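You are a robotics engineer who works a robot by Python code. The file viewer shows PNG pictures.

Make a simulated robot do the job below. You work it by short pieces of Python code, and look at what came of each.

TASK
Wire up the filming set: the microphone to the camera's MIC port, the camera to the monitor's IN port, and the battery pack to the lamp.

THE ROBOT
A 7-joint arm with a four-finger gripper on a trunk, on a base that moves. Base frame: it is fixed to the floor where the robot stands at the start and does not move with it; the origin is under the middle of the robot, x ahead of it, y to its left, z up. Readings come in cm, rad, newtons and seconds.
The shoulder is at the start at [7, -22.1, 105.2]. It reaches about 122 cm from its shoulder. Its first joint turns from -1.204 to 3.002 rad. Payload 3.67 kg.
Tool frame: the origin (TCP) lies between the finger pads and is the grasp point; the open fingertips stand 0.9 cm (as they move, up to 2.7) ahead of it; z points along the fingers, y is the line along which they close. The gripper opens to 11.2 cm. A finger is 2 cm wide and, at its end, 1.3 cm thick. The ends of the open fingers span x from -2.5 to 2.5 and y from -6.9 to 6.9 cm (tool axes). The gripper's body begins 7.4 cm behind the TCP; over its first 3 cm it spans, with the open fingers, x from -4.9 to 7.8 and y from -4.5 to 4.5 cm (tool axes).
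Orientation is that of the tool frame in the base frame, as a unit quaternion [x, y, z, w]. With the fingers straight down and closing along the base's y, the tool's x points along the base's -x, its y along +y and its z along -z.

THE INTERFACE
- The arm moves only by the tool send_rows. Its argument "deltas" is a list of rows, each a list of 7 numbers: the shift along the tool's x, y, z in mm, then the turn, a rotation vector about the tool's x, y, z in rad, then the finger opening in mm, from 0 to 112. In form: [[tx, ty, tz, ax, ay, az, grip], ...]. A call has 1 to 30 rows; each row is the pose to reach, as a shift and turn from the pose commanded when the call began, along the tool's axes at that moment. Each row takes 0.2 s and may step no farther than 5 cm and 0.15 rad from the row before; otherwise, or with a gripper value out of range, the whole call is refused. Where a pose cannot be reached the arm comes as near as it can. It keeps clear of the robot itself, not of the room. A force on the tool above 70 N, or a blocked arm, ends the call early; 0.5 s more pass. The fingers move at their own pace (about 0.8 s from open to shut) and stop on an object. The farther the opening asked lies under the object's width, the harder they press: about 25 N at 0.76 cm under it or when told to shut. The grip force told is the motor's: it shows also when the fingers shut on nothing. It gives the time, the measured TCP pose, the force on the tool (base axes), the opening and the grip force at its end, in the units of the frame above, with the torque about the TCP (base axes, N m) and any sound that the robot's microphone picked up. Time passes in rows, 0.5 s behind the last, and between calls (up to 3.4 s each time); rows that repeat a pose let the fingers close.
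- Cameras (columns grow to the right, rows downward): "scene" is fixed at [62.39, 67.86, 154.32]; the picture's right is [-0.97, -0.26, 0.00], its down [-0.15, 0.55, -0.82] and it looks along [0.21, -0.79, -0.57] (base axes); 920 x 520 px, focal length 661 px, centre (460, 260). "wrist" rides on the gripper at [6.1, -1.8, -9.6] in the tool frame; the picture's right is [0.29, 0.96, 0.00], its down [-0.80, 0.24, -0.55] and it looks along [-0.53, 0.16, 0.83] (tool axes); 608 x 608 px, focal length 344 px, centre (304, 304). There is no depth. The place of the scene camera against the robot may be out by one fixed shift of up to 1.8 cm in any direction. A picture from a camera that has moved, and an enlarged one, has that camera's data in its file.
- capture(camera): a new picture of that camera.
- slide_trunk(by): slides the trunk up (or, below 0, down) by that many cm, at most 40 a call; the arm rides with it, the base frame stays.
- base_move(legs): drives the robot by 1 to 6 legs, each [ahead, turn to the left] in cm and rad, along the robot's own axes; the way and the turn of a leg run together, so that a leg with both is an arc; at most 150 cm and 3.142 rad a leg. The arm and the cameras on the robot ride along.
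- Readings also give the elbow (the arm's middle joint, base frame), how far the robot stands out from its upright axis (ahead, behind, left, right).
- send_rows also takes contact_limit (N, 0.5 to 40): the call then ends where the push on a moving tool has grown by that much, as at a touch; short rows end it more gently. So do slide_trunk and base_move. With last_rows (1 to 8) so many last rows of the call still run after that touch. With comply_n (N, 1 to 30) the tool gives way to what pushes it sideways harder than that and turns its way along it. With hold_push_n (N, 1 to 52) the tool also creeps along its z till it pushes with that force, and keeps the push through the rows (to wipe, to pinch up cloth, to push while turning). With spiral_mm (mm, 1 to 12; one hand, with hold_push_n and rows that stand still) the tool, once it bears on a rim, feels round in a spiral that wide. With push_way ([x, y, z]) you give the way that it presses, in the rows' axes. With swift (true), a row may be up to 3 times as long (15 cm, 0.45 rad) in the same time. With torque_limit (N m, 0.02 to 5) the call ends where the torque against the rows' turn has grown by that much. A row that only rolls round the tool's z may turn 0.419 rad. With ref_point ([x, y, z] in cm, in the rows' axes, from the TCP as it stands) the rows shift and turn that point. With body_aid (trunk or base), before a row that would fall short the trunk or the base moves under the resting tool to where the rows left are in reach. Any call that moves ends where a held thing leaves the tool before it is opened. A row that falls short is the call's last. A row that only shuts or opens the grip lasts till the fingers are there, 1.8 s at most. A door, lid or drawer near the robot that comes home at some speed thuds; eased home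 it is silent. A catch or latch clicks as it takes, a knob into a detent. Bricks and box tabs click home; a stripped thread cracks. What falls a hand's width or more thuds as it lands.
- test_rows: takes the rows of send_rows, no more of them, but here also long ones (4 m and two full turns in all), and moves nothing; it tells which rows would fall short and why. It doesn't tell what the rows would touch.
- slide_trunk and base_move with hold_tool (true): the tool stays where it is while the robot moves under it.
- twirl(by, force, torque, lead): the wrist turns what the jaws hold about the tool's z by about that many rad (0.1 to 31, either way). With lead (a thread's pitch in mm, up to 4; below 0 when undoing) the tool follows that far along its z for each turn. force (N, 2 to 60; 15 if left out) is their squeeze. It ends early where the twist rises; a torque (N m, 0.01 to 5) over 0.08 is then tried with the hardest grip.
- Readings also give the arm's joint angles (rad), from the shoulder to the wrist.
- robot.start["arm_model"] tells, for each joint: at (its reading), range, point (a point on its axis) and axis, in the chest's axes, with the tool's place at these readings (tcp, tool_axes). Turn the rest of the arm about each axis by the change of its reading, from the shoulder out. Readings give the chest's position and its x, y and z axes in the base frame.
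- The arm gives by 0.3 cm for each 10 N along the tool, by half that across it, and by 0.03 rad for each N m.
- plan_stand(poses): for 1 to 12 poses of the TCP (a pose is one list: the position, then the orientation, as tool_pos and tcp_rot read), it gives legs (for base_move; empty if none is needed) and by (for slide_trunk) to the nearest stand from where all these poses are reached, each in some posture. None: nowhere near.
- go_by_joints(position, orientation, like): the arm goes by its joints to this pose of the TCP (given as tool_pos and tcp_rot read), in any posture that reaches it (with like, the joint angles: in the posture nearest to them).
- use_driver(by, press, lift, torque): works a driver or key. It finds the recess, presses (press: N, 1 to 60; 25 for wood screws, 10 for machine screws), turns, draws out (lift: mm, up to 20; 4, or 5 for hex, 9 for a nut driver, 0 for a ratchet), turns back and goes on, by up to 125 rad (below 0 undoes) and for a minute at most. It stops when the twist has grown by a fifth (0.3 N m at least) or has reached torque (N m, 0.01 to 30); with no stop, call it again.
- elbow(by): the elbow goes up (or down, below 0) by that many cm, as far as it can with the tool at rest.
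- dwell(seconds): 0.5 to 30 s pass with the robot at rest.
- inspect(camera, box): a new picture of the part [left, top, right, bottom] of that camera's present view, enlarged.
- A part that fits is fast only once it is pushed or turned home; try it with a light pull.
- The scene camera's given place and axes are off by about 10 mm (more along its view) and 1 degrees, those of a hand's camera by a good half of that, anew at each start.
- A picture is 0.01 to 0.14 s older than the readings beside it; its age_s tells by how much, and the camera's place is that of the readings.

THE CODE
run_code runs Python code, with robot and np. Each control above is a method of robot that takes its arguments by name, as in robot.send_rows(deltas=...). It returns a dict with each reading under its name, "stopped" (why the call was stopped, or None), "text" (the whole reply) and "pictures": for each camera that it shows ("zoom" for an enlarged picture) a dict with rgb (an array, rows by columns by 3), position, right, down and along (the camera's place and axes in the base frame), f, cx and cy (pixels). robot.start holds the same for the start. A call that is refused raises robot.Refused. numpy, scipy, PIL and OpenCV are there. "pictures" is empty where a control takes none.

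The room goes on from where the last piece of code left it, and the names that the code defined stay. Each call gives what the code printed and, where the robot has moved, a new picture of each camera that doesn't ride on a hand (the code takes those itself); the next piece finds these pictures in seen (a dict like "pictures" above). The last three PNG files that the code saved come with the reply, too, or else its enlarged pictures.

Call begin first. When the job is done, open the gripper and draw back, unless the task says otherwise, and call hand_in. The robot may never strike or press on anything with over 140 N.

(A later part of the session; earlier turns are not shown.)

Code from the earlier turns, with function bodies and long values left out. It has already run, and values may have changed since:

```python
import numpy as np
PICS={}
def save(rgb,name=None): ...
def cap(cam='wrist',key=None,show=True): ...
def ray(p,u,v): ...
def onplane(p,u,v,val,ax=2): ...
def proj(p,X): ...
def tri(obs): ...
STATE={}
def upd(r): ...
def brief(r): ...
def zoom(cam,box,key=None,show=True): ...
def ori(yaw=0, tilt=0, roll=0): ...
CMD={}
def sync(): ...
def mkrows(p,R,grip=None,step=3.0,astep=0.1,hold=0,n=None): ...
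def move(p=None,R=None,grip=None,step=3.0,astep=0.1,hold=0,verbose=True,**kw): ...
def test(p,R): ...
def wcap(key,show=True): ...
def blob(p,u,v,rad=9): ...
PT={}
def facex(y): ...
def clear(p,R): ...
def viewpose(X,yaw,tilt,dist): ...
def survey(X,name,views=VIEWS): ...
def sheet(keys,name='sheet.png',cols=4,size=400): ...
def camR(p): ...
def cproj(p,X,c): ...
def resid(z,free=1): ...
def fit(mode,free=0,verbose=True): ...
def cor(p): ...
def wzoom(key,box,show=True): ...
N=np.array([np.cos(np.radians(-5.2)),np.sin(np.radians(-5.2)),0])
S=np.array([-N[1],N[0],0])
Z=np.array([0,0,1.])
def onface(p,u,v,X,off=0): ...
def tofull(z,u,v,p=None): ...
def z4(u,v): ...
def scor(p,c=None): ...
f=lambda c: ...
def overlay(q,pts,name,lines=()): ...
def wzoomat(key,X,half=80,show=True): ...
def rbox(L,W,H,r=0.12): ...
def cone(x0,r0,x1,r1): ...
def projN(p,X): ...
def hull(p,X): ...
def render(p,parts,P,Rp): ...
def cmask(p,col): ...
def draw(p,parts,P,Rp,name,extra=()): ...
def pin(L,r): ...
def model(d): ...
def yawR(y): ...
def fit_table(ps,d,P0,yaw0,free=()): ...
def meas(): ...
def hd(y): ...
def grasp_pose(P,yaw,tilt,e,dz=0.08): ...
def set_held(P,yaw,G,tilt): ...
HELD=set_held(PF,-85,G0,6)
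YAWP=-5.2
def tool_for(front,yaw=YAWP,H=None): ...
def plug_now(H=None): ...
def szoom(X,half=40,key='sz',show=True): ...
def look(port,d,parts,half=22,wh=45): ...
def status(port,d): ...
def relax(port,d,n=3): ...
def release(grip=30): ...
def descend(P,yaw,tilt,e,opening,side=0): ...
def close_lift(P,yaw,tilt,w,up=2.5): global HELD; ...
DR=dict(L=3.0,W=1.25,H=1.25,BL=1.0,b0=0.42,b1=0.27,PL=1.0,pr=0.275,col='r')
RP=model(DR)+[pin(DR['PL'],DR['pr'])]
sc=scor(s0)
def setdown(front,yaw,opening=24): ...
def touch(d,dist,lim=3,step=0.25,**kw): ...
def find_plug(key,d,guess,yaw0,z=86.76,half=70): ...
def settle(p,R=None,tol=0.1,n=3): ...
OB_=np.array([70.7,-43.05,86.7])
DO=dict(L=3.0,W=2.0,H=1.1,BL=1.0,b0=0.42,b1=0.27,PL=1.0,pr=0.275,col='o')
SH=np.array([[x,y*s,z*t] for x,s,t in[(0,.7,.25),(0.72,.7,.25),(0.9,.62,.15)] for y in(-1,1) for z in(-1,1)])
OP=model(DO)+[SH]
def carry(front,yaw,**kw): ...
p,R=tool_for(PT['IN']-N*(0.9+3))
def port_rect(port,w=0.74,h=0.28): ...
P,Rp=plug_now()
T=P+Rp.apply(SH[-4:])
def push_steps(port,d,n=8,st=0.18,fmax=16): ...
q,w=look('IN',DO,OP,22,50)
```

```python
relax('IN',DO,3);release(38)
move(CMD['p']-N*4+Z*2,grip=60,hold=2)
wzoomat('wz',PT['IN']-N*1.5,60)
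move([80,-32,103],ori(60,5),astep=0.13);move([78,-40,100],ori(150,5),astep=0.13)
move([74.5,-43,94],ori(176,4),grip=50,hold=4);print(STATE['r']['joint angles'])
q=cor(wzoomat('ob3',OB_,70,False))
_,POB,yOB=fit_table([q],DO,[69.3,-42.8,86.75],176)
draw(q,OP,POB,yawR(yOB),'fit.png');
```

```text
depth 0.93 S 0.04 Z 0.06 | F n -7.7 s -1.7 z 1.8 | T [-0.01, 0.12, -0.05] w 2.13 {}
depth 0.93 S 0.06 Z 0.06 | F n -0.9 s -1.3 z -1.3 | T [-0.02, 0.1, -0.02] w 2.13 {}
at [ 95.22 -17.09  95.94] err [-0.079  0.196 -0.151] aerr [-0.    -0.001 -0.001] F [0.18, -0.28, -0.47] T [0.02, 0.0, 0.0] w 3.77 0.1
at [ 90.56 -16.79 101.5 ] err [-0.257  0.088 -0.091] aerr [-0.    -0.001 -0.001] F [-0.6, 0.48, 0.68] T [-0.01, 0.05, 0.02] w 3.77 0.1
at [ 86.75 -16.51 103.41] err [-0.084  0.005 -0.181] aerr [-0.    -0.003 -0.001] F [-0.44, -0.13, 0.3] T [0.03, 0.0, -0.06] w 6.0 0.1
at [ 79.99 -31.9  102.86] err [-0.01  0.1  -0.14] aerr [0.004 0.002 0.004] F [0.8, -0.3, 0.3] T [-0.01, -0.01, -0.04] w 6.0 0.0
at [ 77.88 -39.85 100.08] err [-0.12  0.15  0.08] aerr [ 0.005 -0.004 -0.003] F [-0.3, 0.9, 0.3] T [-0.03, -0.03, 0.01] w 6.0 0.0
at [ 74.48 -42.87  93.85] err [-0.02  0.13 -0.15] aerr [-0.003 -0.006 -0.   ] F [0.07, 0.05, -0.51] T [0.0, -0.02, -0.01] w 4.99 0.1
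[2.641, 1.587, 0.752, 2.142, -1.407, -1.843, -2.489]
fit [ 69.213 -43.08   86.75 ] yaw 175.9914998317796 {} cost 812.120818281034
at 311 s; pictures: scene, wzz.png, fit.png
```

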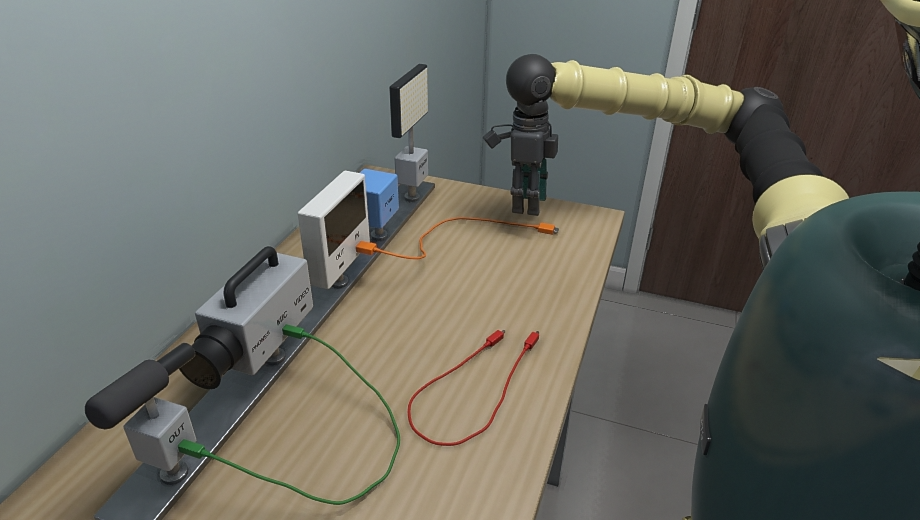

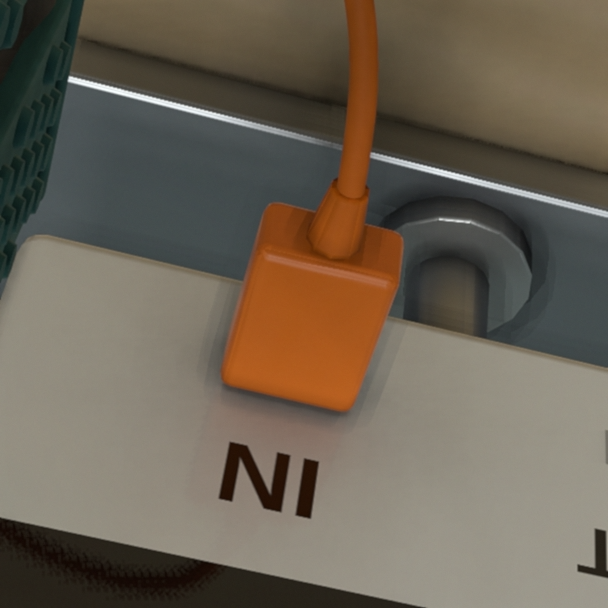

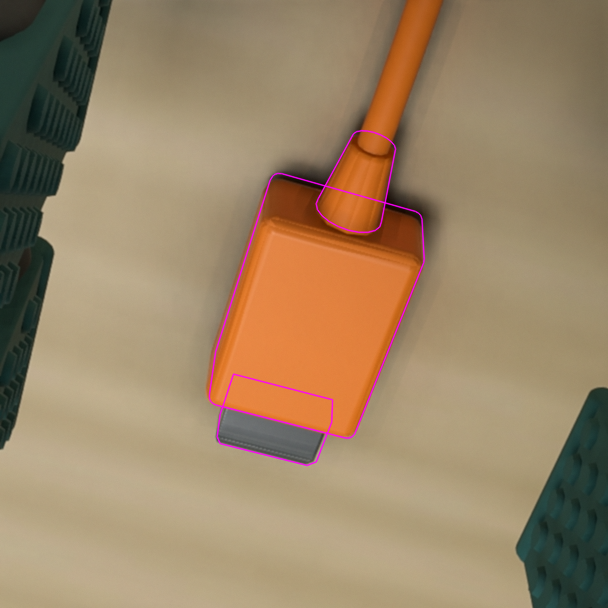

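```python
pg,Rg=descend(POB,yOB,4,0.8,34)
close_lift(POB,yOB,4,20,3.0)
HELD['p']=HELD['p']+np.array([-0.1,0.06,-0.05])
P,Rp=plug_now()
w=cor(wzoomat('ob5',P+Rp.apply([-1,0,0]),70,False));draw(w,OP,P,Rp,'ov2.png')
if STATE['r']['width']>1.8:
    carry([70,-39,99],170)
    carry([73,-22,104],125);cap('scene')
    carry([80,-6,104],75)
```

```text
at [ 72.47 -43.2   90.89] err [-0.2    0.122  0.003] aerr [-0.003 -0.004  0.   ] F [-0.26, 0.09, -0.1] T [0.0, 0.02, -0.05] w 3.4 0.1
settled [ 72.67 -43.42  90.91] err [-0.007  0.016  0.107] aerr [-0.003 -0.004 -0.002]
touch: stopped in row 21: the force on the tool changed by as much as was asked; the commanded pose now lies on the row's line, as far along as the tool got | [ 72.69 -43.39  88.96] F [0.1, 0.3, -0.5] T [0.03, 0.0, 0.03] w 3.4 {}
rel to plan [ 0.083 -0.036  0.115]
at [ 72.9  -43.45  88.9 ] err [ 0.238 -0.144 -0.09 ] aerr [0.002 0.    0.002] F [0.11, 0.23, 0.72] T [-0.02, 0.04, -0.01] w 2.13 25.0
plug front in tool [-3.463  0.     2.414]
at [ 72.84 -43.43  91.94] err [ 0.178 -0.124 -0.05 ] aerr [-0.001 -0.004 -0.   ] F [-0.13, -0.25, -0.08] T [0.0, 0.02, 0.0] w 2.13 24.6
at [ 73.61 -39.67 101.05] err [-0.063 -0.083 -0.059] aerr [-0.001 -0.008  0.004] F [1.0, 0.2, -0.3] T [-0.02, 0.02, 0.01] w 2.13 24.9
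at [ 75.12 -24.93 106.01] err [-0.062  0.082 -0.099] aerr [-0.005  0.003  0.003] F [1.0, 0.3, -0.8] T [-0.03, 0.01, -0.02] w 2.13 25.1
at [ 79.08  -9.74 106.13] err [-0.015 -0.132  0.021] aerr [-0.002 -0.002  0.004] F [-0.3, 0.2, -0.4] T [0.01, 0.0, 0.01] w 2.13 24.5
at 329 s; pictures: scene, ov2.png, p078.png
```

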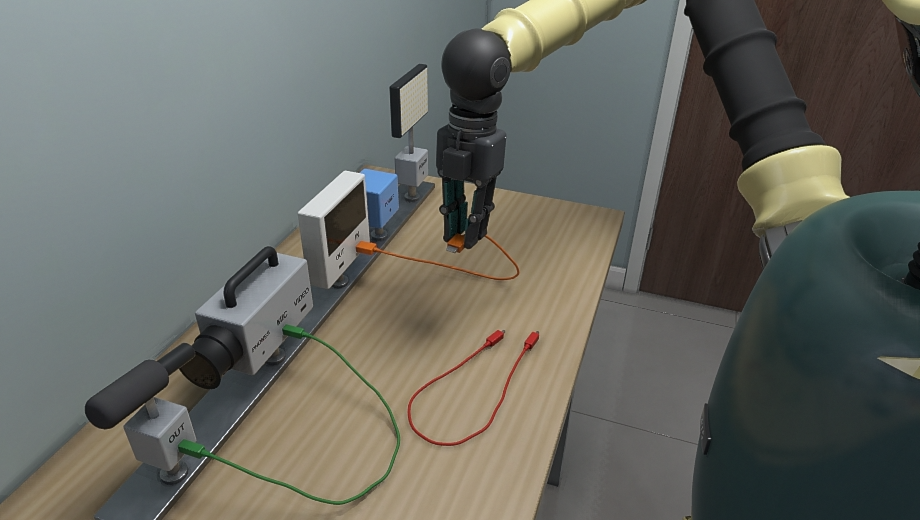

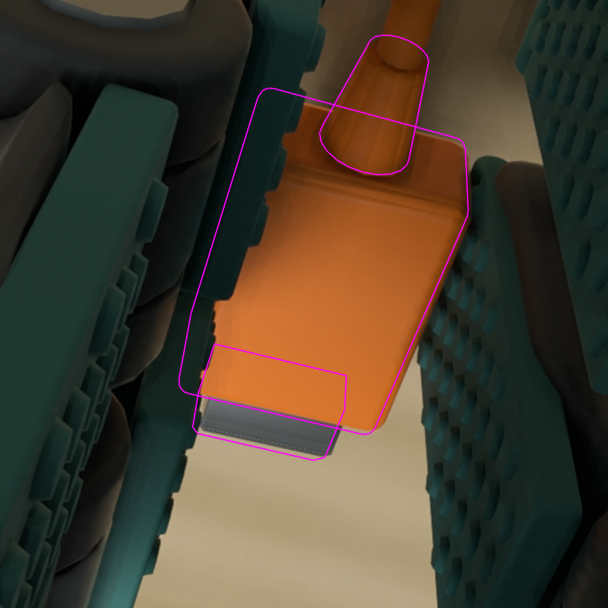

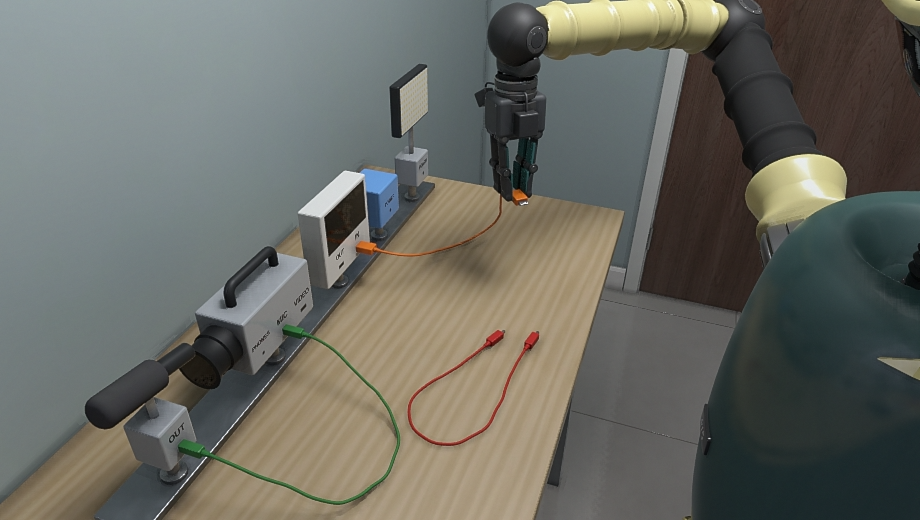

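```python
carry([91,-1,102],20)
carry(PT['VID']-N*5+Z*2,YAWP)
p,R=tool_for(PT['VID']-N*(0.9+2.5))
move(p,R,step=1.0,hold=3);settle(p,R)
move(CMD['p']+N*2.0,step=0.5,hold=2,contact_limit=4);settle(p+N*2.0,R)
q,w=look('VID',DO,OP,24,50)
def numbers(port,q,w):
    print('port corners scene',projN(q,port_rect(port)).round().tolist(),'wrist',projN(w,port_rect(port)).round().tolist())
    for nm,c in(('scene',q),('wrist',w)):print(nm,[np.round(proj(c,PT[port]+d)-proj(c,PT[port])) for d in(N,S,Z)])
numbers('VID',q,w)
```

```text
at [ 87.55  -2.43 103.99] err [ 0.024 -0.102 -0.119] aerr [-0.004 -0.004  0.001] F [-0.4, 0.3, -0.5] T [0.02, -0.01, -0.02] w 2.13 24.8
at [92.59  0.98 97.72] err [ 0.216 -0.041 -0.053] aerr [-0.001 -0.004  0.005] F [0.6, 0.0, 0.4] T [0.01, -0.02, 0.01] w 2.13 24.8
at [94.01  0.67 95.77] err [ 0.043 -0.206 -0.003] aerr [-0.001 -0.004 -0.003] F [-0.02, -0.29, -0.26] T [0.0, 0.03, -0.03] w 2.13 24.8
settled [93.88  0.93 95.76] err [-0.026  0.027  0.074] aerr [-0.001 -0.006 -0.003]
at [96.1   0.78 95.75] err [ 0.167  0.058 -0.097] aerr [-0.001 -0.006 -0.003] F [0.14, -0.04, -0.28] T [0.01, 0.0, 0.02] w 2.13 25.2
settled [95.88  0.76 95.72] err [-0.035  0.043 -0.004] aerr [-0.001  0.002  0.007]
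model tip rel port (N,S,Z) -0.5430826612070817 0.06846525372710832 -0.011947491271413924
port corners scene [[427.0, 228.0], [371.0, 292.0], [366.0, 259.0], [423.0, 196.0]] wrist [[172.0, 344.0], [358.0, 388.0], [354.0, 443.0], [163.0, 399.0]]
scene [array([-65., -16.]), array([-38.,  43.]), array([ -8., -58.])]
wrist [array([-31.,  84.]), array([126.,  29.]), array([-13., 102.])]
at 337 s; pictures: scene, look_scene.png, look_wrist.png
```

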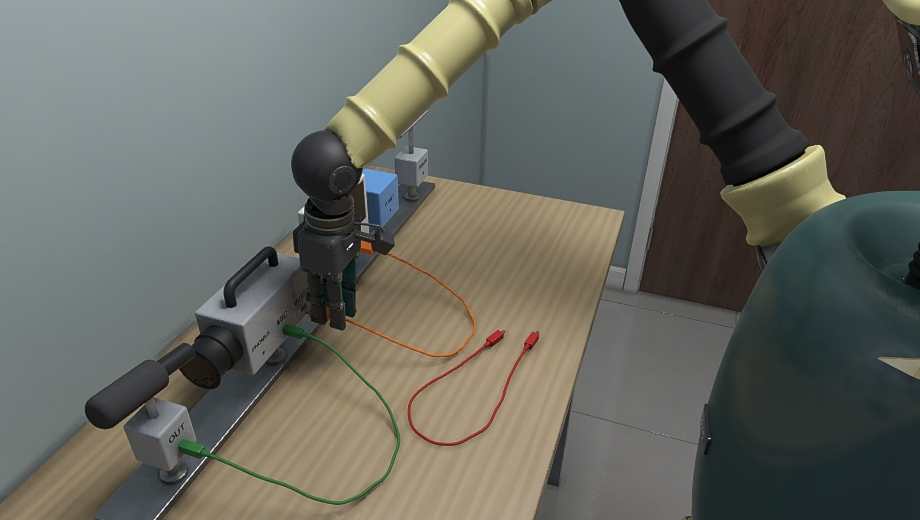

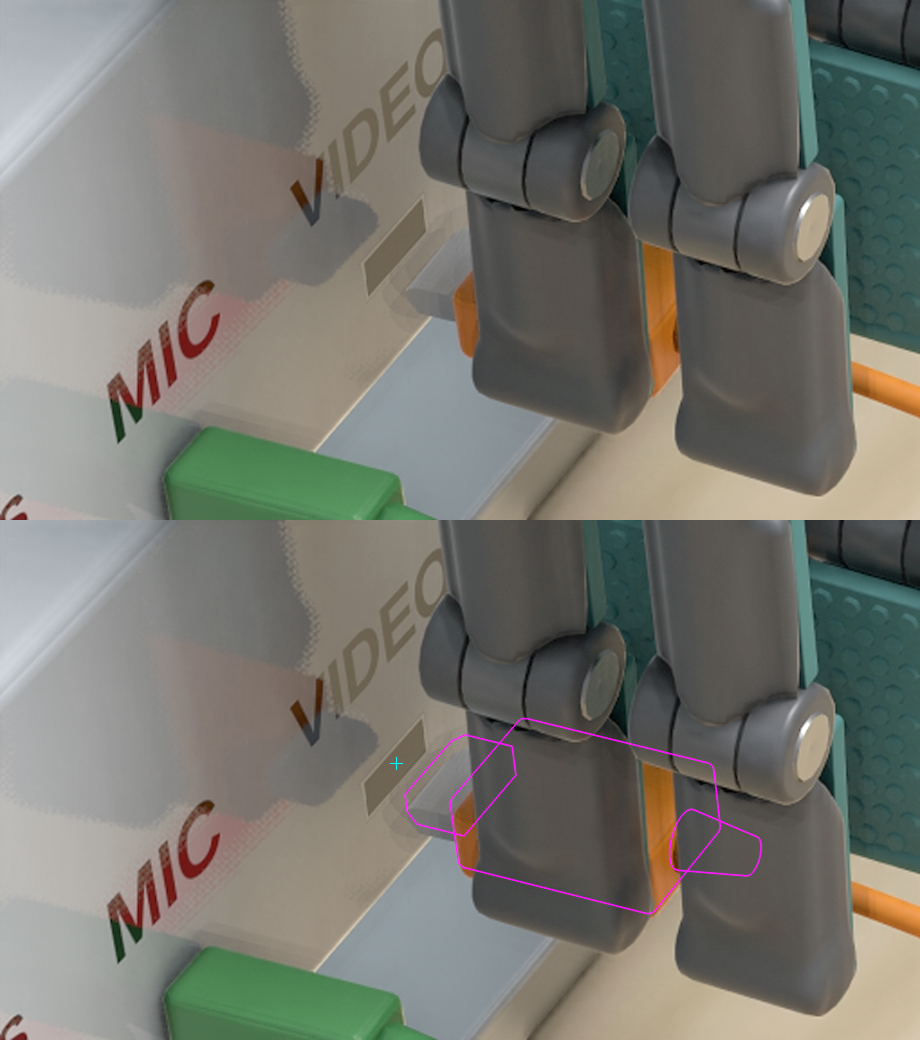

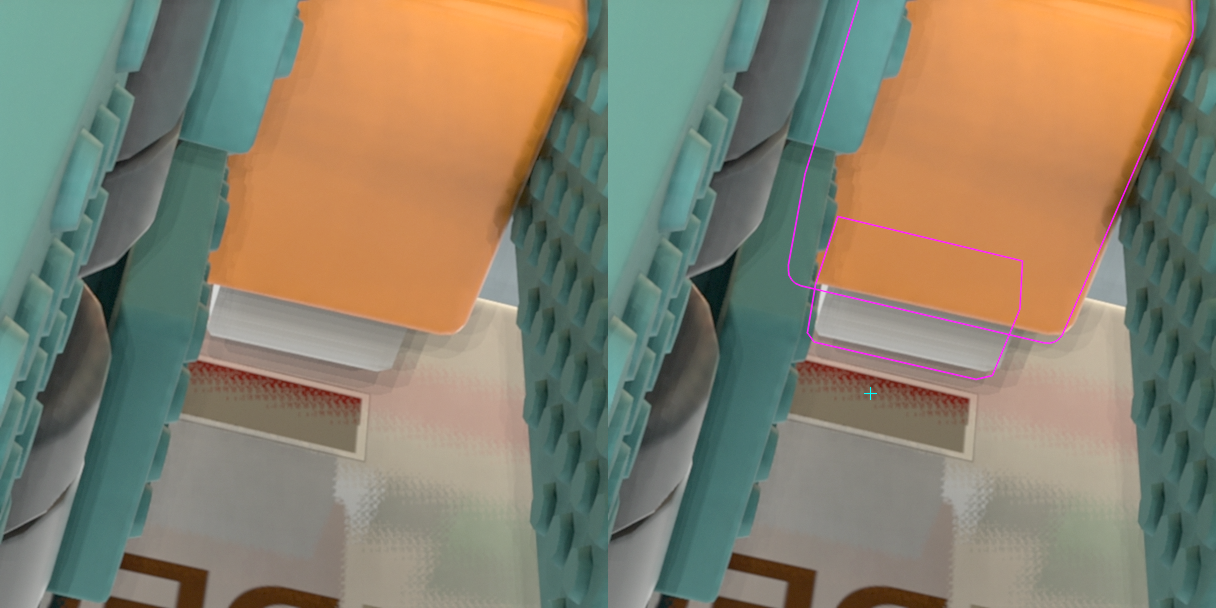

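```python
move(CMD['p']+Z*0.13-S*0.08,hold=1,verbose=False)
r=touch(N,1.2,4,0.06)
r=upd(robot.dwell(seconds=0.5));dep,F=status('VID',DO)
q,w=look('VID',DO,OP,24,50)
```

```text
touch: stopped in row 18: the force on the tool changed by as much as was asked; the commanded pose now lies on the row's line, as far along as the tool got | [96.76  0.57 95.87] F [-0.8, 0.2, 0.2] T [0.01, 0.0, 0.03] w 2.13 {}
depth 0.34 S -0.05 Z 0.08 | F n -1.8 s 0.3 z 0.3 | T [0.03, 0.01, 0.03] w 2.13 {}
model tip rel port (N,S,Z) 0.3380124314619844 -0.051641081477991846 0.08206245330437412
at 342 s; pictures: scene, look_scene.png, look_wrist.png
```

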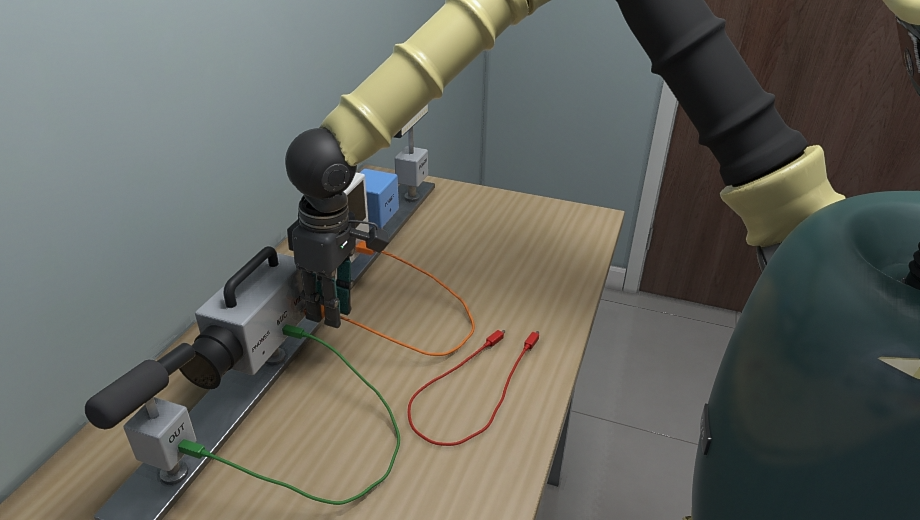

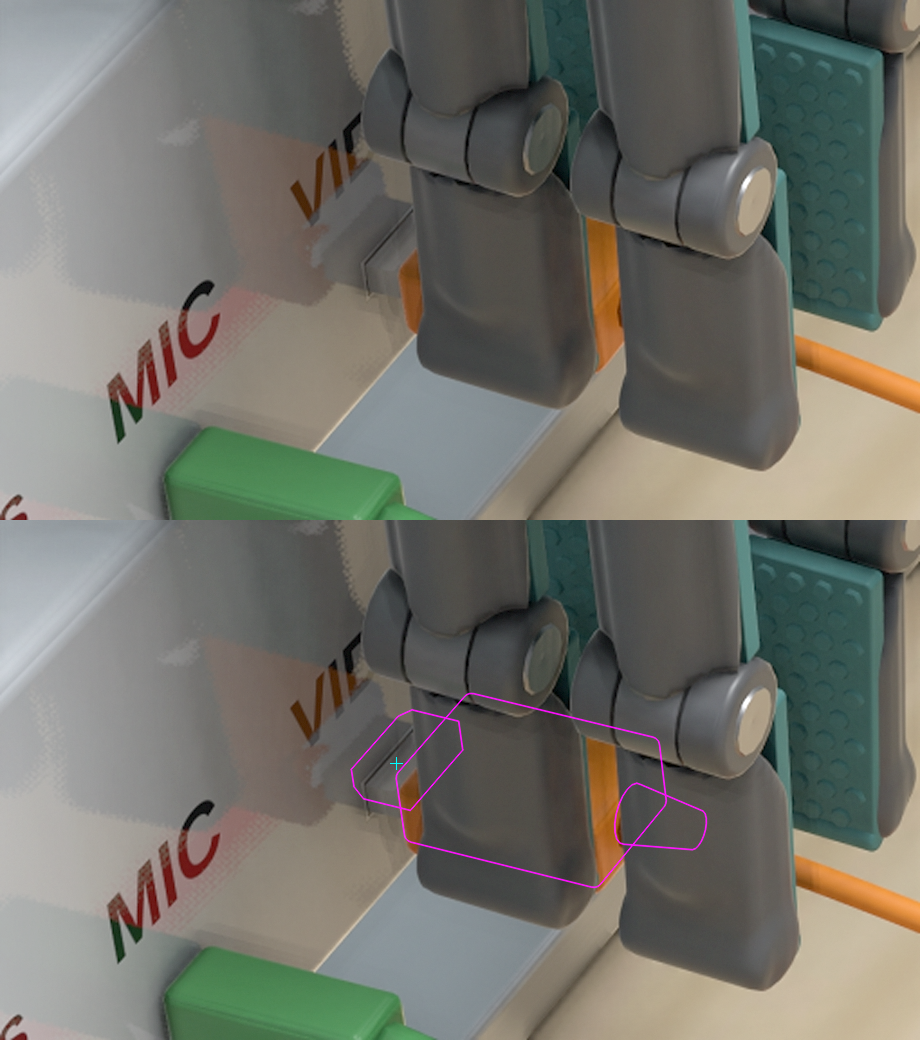

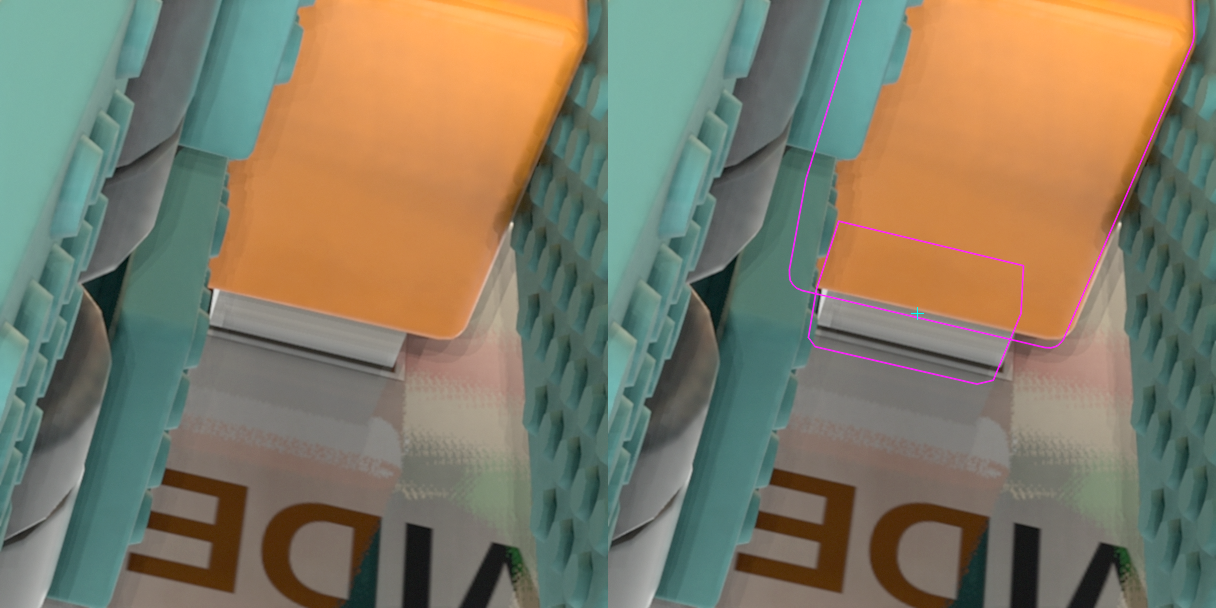

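```python
snap=push_steps('VID',DO,9,0.18,16)
dep,F=status('VID',DO)
if snap and dep>0.8:
    relax('VID',DO,3);release(34)
    move(CMD['p']-N*4+Z*2,grip=60,hold=2)
    wzoomat('wz',PT['VID']-N*1.5+S*2,80)
else: look('VID',DO,OP,24,50)
```

```text
depth 0.32 S 0.02 Z 0.05 | F n -6.2 s -1.0 z 0.4 | T [-0.02, 0.13, -0.05] w 2.13 {}
depth 0.46 S -0.14 Z 0.05 | F n -6.8 s 0.6 z 0.0 | T [-0.02, 0.15, 0.0] w 2.13 {}
depth 0.51 S 0.02 Z 0.14 | F n -9.9 s -0.6 z -0.0 | T [0.01, 0.24, -0.01] w 2.13 {}
depth 0.74 S -0.08 Z 0.08 | F n -9.1 s 0.7 z -0.9 | T [0.03, 0.21, 0.03] w 2.13 {}
depth 0.95 S -0.07 Z 0.15 | F n -11.3 s -0.5 z -1.4 | T [0.02, 0.35, -0.04] w 2.13 {'heard': 'snap'}
depth 0.96 S -0.06 Z 0.13 | F n -16.9 s -0.1 z 0.4 | T [0.02, 0.3, -0.05] w 2.13 {}
depth 0.96 S -0.06 Z 0.13 | F n -16.9 s -0.1 z 0.4 | T [0.02, 0.3, -0.05] w 2.13 {}
depth 1.00 S -0.05 Z 0.12 | F n -3.4 s 2.5 z -3.0 | T [0.09, 0.12, 0.04] w 2.13 {}
depth 1.02 S -0.02 Z 0.12 | F n -2.1 s 1.9 z -0.5 | T [0.06, 0.02, 0.07] w 2.13 {}
at [97.49  0.56 95.91] err [ 0.156 -0.02   0.101] aerr [0.003 0.002 0.005] F [-0.05, 0.39, -0.02] T [0.03, 0.0, -0.04] w 3.43 0.0
at [ 92.87   0.93 101.26] err [ 0.017 -0.058 -0.049] aerr [-0.001  0.002  0.005] F [0.1, 0.17, 0.15] T [-0.02, 0.02, -0.04] w 3.43 0.1
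at [ 88.75   1.29 103.38] err [-0.119 -0.061  0.071] aerr [-0.001  0.002  0.005] F [-0.31, 0.09, 0.42] T [0.05, -0.02, 0.02] w 6.0 0.1
at 356 s; pictures: scene, wzz.png
```

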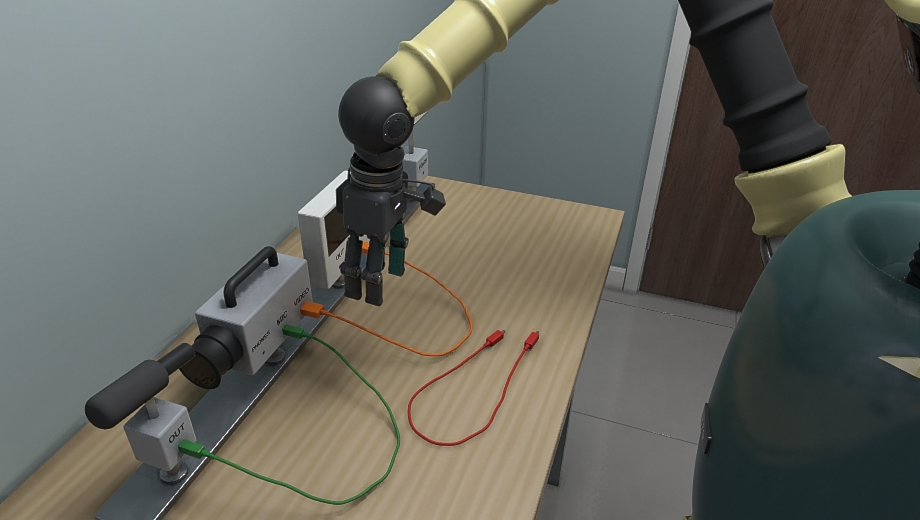

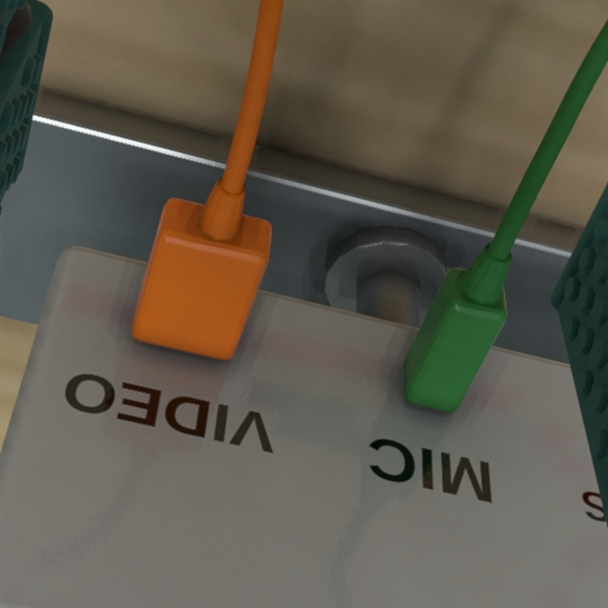

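```python
g1=onplane(sc,496,337,86.8);g2=onplane(sc,532,340,86.8);print(g1,g2)
move([78,-3,100],ori(-60,4),grip=50)
move([g1[0]+1,g1[1]+4.5,95],ori(-100,4),hold=4);print(STATE['r']['joint angles'],STATE['r']["joints allow a turn about the tool's z of"])
PR1,yR1=find_plug('r1',DR,g1,-118)
save(PICS['r1']['rgb'])
pg,Rg=grasp_pose(PR1,yR1,4,0.8);print(test(pg,Rg))
```

```text
[73.654 -8.779 86.8  ] [68.106 -9.606 86.8  ]
at [ 78.09  -3.06 100.09] err [ 0.09 -0.06  0.09] aerr [0.006 0.001 0.004] F [-0.7, 0.3, 0.0] T [0.0, -0.04, 0.01] w 4.98 0.0
at [74.69 -4.36 95.07] err [ 0.036 -0.081  0.07 ] aerr [0.006 0.003 0.003] F [-0.01, 0.17, 0.18] T [-0.02, 0.01, -0.01] w 4.98 0.1
[2.897, 0.059, 0.286, 2.332, -0.305, -0.648, 2.258] [1.222, -6.109]
fit [73.135 -9.638 86.76 ] yaw -117.36851530130835 {} cost 738.6939260966735
every row is in reach
at 361 s; pictures: scene, fit.png, p085.png
```

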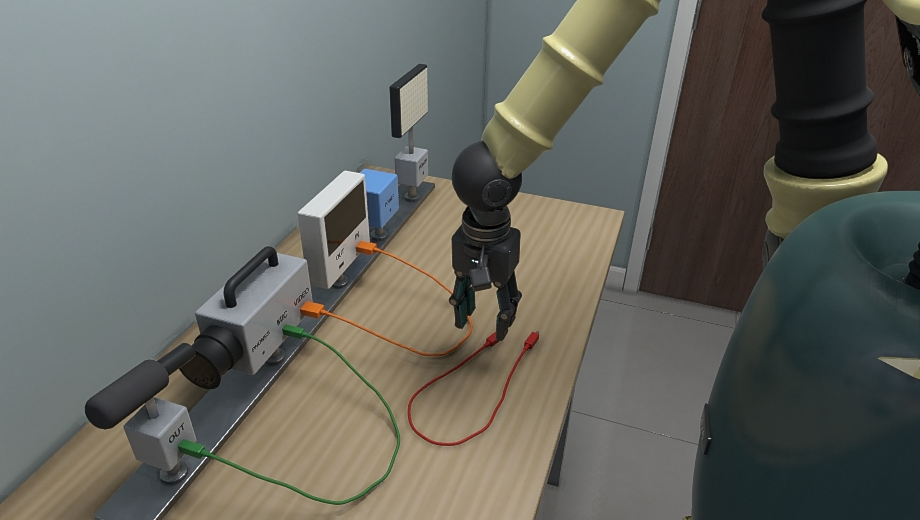

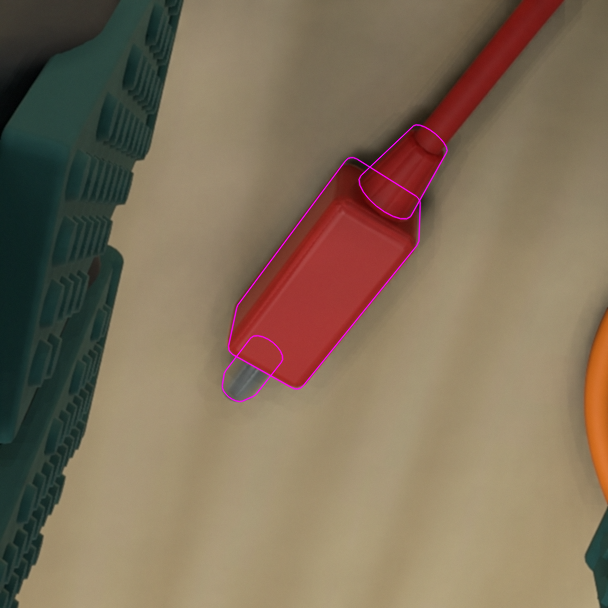

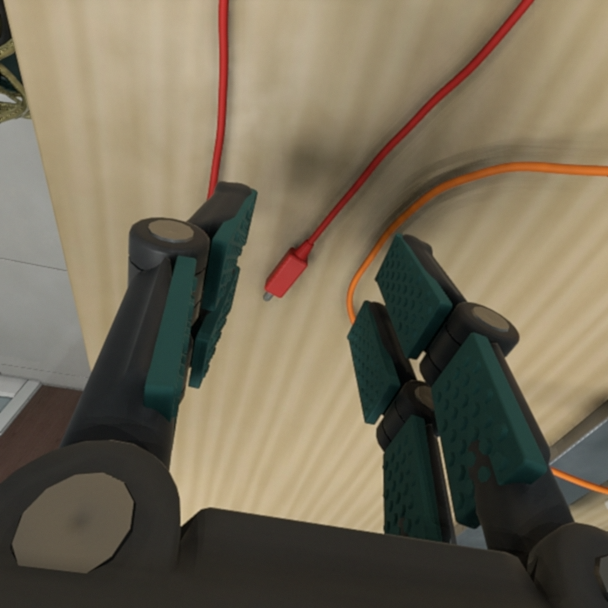

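```python
pg,Rg=descend(PR1,yR1,4,0.8,23)
wzoomat('r1b',PR1,110)
close_lift(PR1,yR1,4,13,3.0)
HELD['p']=HELD['p']+np.array([-0.05,0.06,0])
if STATE['r']['width']>1.1:
    carry([73,-14,96],-100)
    carry([75,-32,98],-75)
    carry([87,-33,98],-25)
```

```text
at [74.89 -6.74 90.88] err [ 0.163 -0.179 -0.007] aerr [0.003 0.007 0.003] F [0.07, 0.17, 0.12] T [-0.01, 0.05, 0.03] w 2.33 0.0
settled [74.81 -6.58 90.8 ] err [ 0.066 -0.009 -0.091] aerr [-0.004 -0.004 -0.001]
touch: stopped in row 23: the force on the tool changed by as much as was asked; the commanded pose now lies on the row's line, as far along as the tool got | [74.72 -6.38 88.88] F [-0.1, 0.1, 0.7] T [0.0, -0.01, 0.0] w 2.33 {}
rel to plan [-0.004  0.146  0.014]
at [74.92 -6.49 89.1 ] err [0.126 0.08  0.19 ] aerr [-0.004 -0.004 -0.001] F [0.13, -0.17, 0.13] T [-0.02, 0.02, -0.01] w 1.32 24.3
plug front in tool [-3.384  0.     2.499]
at [74.54 -6.48 91.73] err [-0.254  0.09  -0.18 ] aerr [-0.004 -0.004 -0.001] F [-0.09, -0.06, 0.35] T [0.01, 0.02, 0.03] w 1.32 24.4
at [ 73.4  -10.46  98.18] err [-0.166 -0.016 -0.073] aerr [-0.003 -0.007  0.002] F [-0.8, -0.4, 0.0] T [0.02, -0.04, -0.01] w 1.32 24.6
at [ 73.97 -28.41 100.38] err [-0.04   0.128  0.127] aerr [-0.002  0.    -0.002] F [-0.3, -0.5, 0.6] T [-0.01, 0.04, 0.02] w 1.32 24.7
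at [ 83.68 -31.55 100.37] err [-0.032 -0.017  0.117] aerr [ 0.003 -0.011  0.003] F [0.4, -0.2, -0.2] T [-0.01, 0.01, -0.02] w 1.32 24.9
at 379 s; pictures: scene, r1bz.png
```

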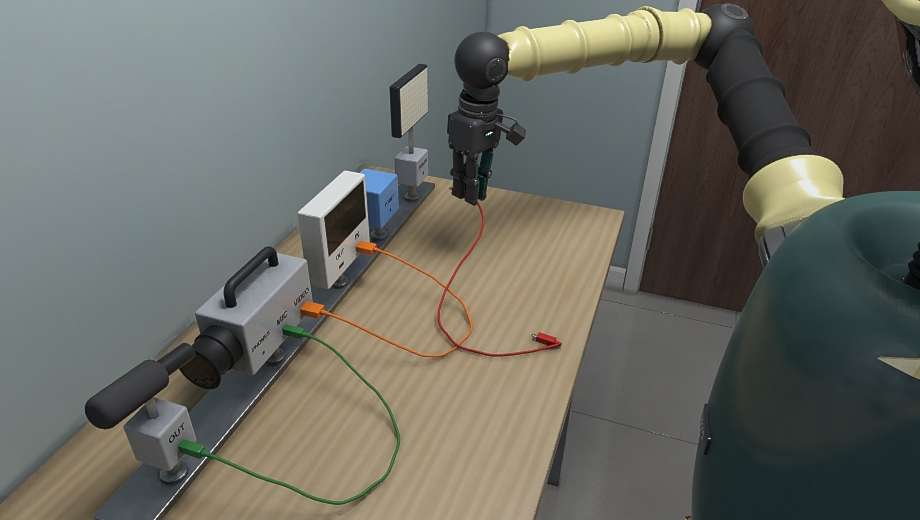

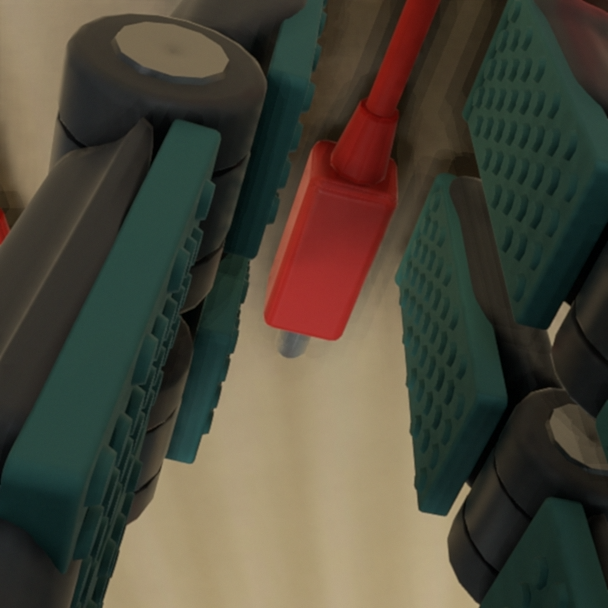

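```python
carry(PT['bat']-N*6+Z*1.5,YAWP)
p,R=tool_for(PT['bat']-N*(0.97+2.5))
move(p,R,step=1.0,hold=3);settle(p,R)
zoom('scene',[400,260,600,373])
move(CMD['p']+N*2.0,step=0.5,hold=2,contact_limit=4);settle(p+N*2.0,R)
q,w=look('bat',DR,RP,20,50);numbers('bat',q,w)
```

```text
at [ 88.67 -29.68  97.21] err [-0.087 -0.101 -0.142] aerr [-0.003 -0.002  0.003] F [0.3, -0.2, -0.9] T [0.01, 0.0, 0.0] w 1.32 25.2
at [ 91.3  -29.76  95.9 ] err [0.023 0.049 0.048] aerr [-0.005 -0.002  0.002] F [0.38, 0.07, -0.17] T [0.0, -0.01, -0.02] w 1.32 24.7
settled [ 91.3  -29.76  95.9 ] err [0.012 0.029 0.063] aerr [-0.005 -0.002  0.002]
at [ 93.11 -30.04  95.92] err [-0.171 -0.079  0.005] aerr [-0.005 -0.002  0.   ] F [-0.57, -0.32, -0.15] T [-0.01, -0.03, -0.01] w 1.32 24.7
settled [ 93.22 -29.95  95.96] err [ 0.001 -0.011  0.035] aerr [-0.001 -0.002  0.003]
model tip rel port (N,S,Z) -0.49250641263768846 -0.000923687944457813 0.04600568812885797
port corners scene [[429.0, 240.0], [385.0, 289.0], [384.0, 255.0], [427.0, 206.0]] wrist [[188.0, 341.0], [372.0, 385.0], [368.0, 438.0], [179.0, 395.0]]
scene [array([-64., -13.]), array([-30.,  33.]), array([ -3., -61.])]
wrist [array([-31.,  84.]), array([125.,  29.]), array([-12., 100.])]
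at 385 s; pictures: scene, p087.png, look_scene.png, look_wrist.png
```

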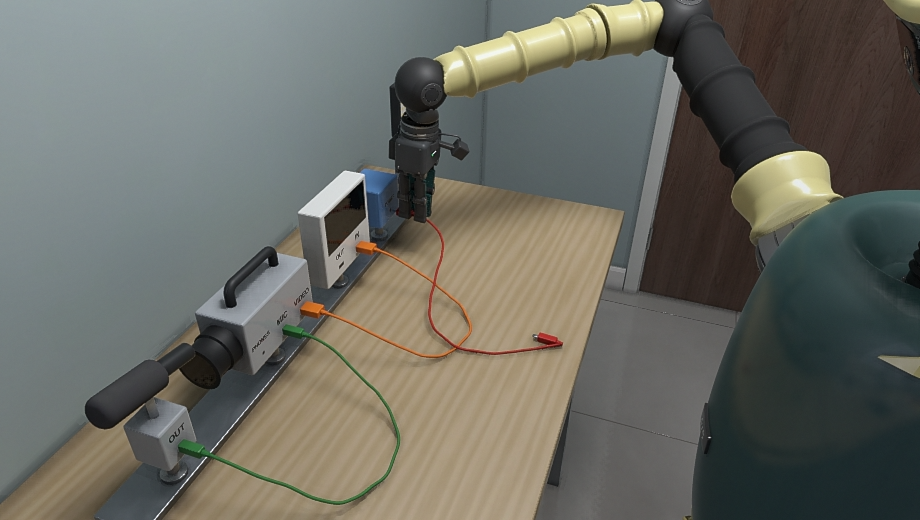

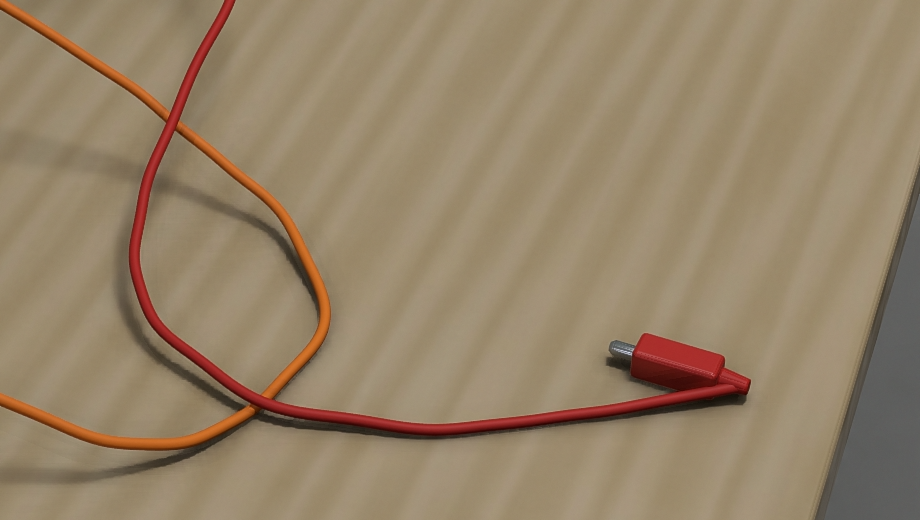

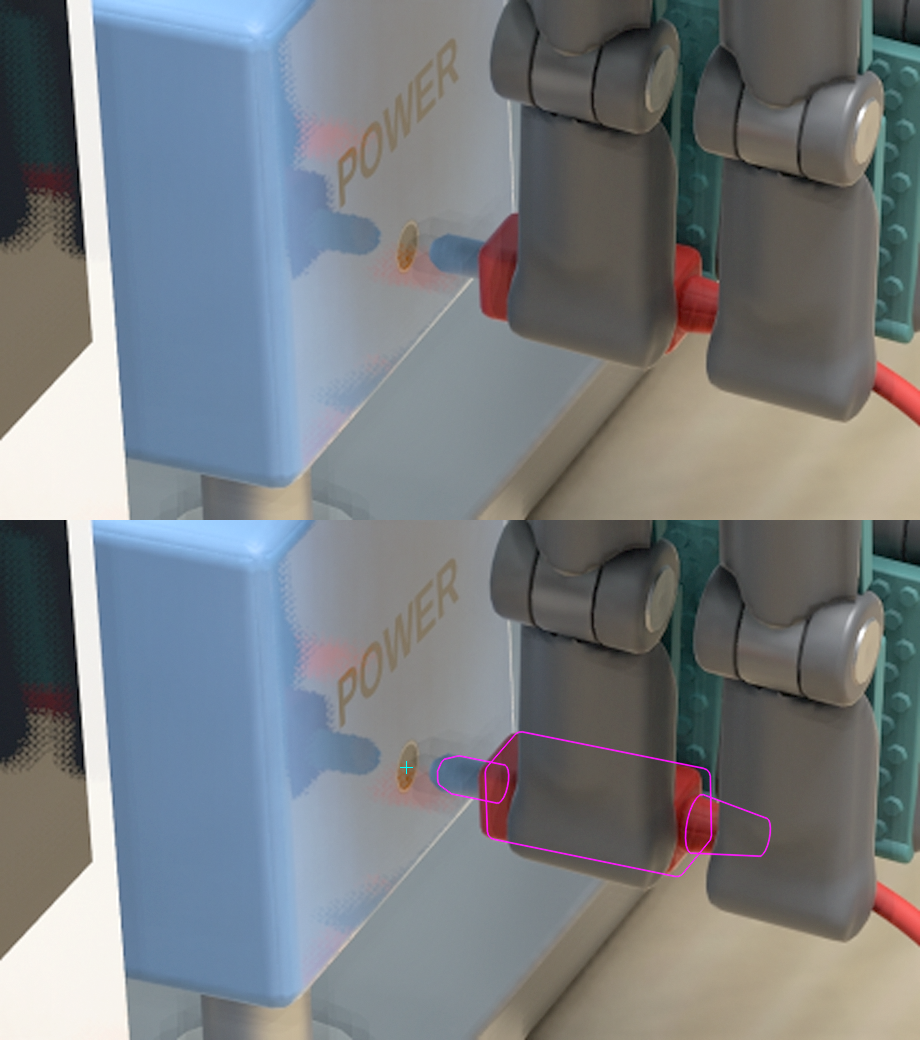

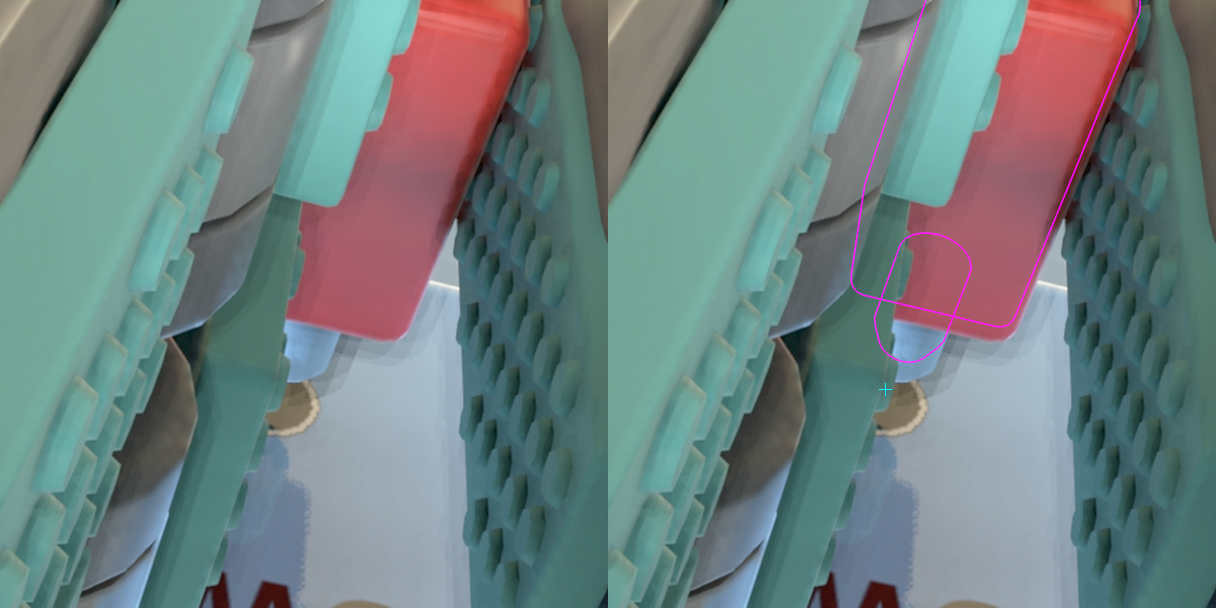

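```python
r=touch(N,1.2,4,0.06)
r=upd(robot.dwell(seconds=0.5));dep,F=status('bat',DR)
q=szoom(PT['bat']-N*1.0,20,'sz')
if dep>0.12:
    snap=push_steps('bat',DR,9,0.18,16);print(snap)
    q=szoom(PT['bat']-N*1.0,20,'sz')
```

```text
touch: stopped in row 10: the force on the tool changed by as much as was asked; the commanded pose now lies on the row's line, as far along as the tool got | [ 93.52 -29.99  95.73] F [-1.0, -1.6, 2.2] T [-0.02, -0.05, -0.03] w 1.32 {}
depth -0.19 S 0.04 Z -0.09 | F n -0.8 s -1.2 z 1.2 | T [0.01, -0.02, -0.1] w 1.32 {}
at 388 s; pictures: scene, p090.png
```

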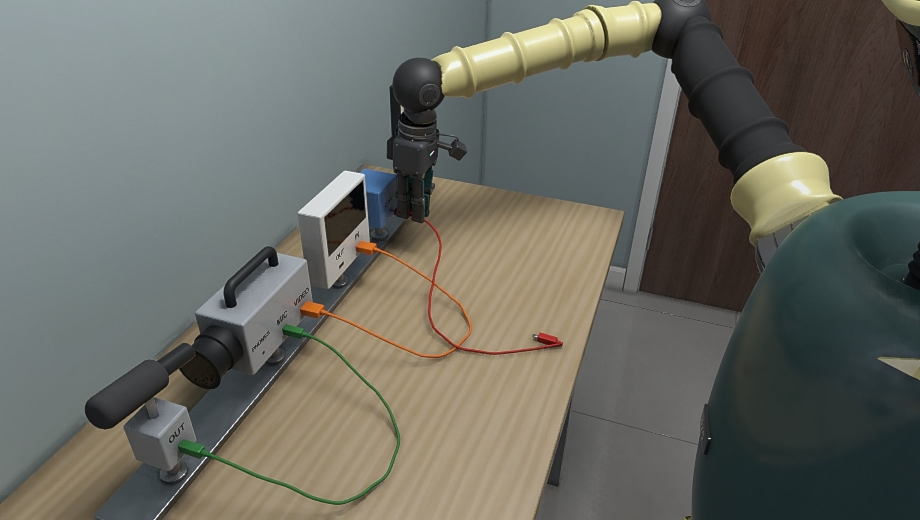

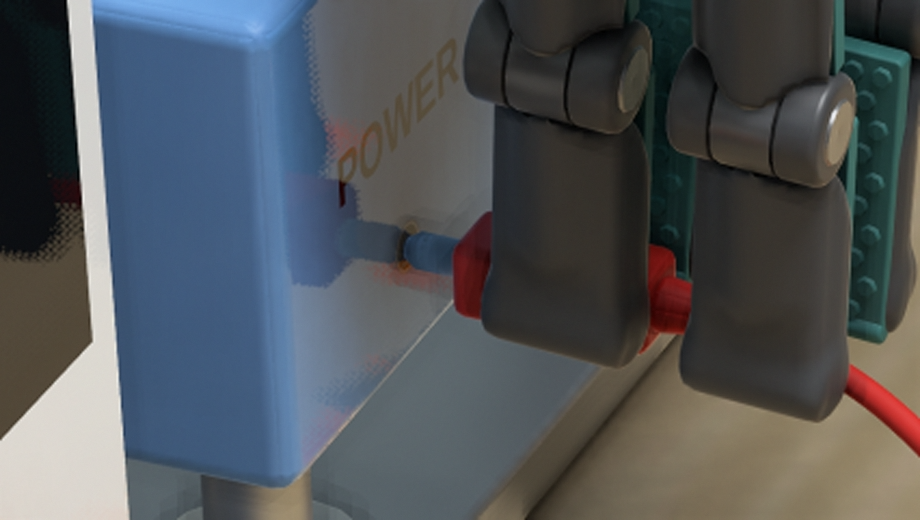

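```python
move(CMD['p']+Z*0.08-S*0.06,hold=1,verbose=False)
r=touch(N,0.9,4,0.06)
r=upd(robot.dwell(seconds=0.5));dep,F=status('bat',DR)
q,w=look('bat',DR,RP,20,50)
```

```text
touch: stopped in row 7: the force on the tool changed by as much as was asked; the commanded pose now lies on the row's line, as far along as the tool got | [ 93.86 -29.94  95.87] F [-1.4, -1.0, -1.3] T [-0.04, 0.05, -0.04] w 1.32 {}
depth 0.10 S 0.02 Z 0.00 | F n -0.8 s -1.3 z -1.6 | T [-0.04, 0.07, -0.08] w 1.32 {}
model tip rel port (N,S,Z) 0.09554820393017206 0.017037016750696236 0.0001371993080709899
at 391 s; pictures: scene, look_scene.png, look_wrist.png
```

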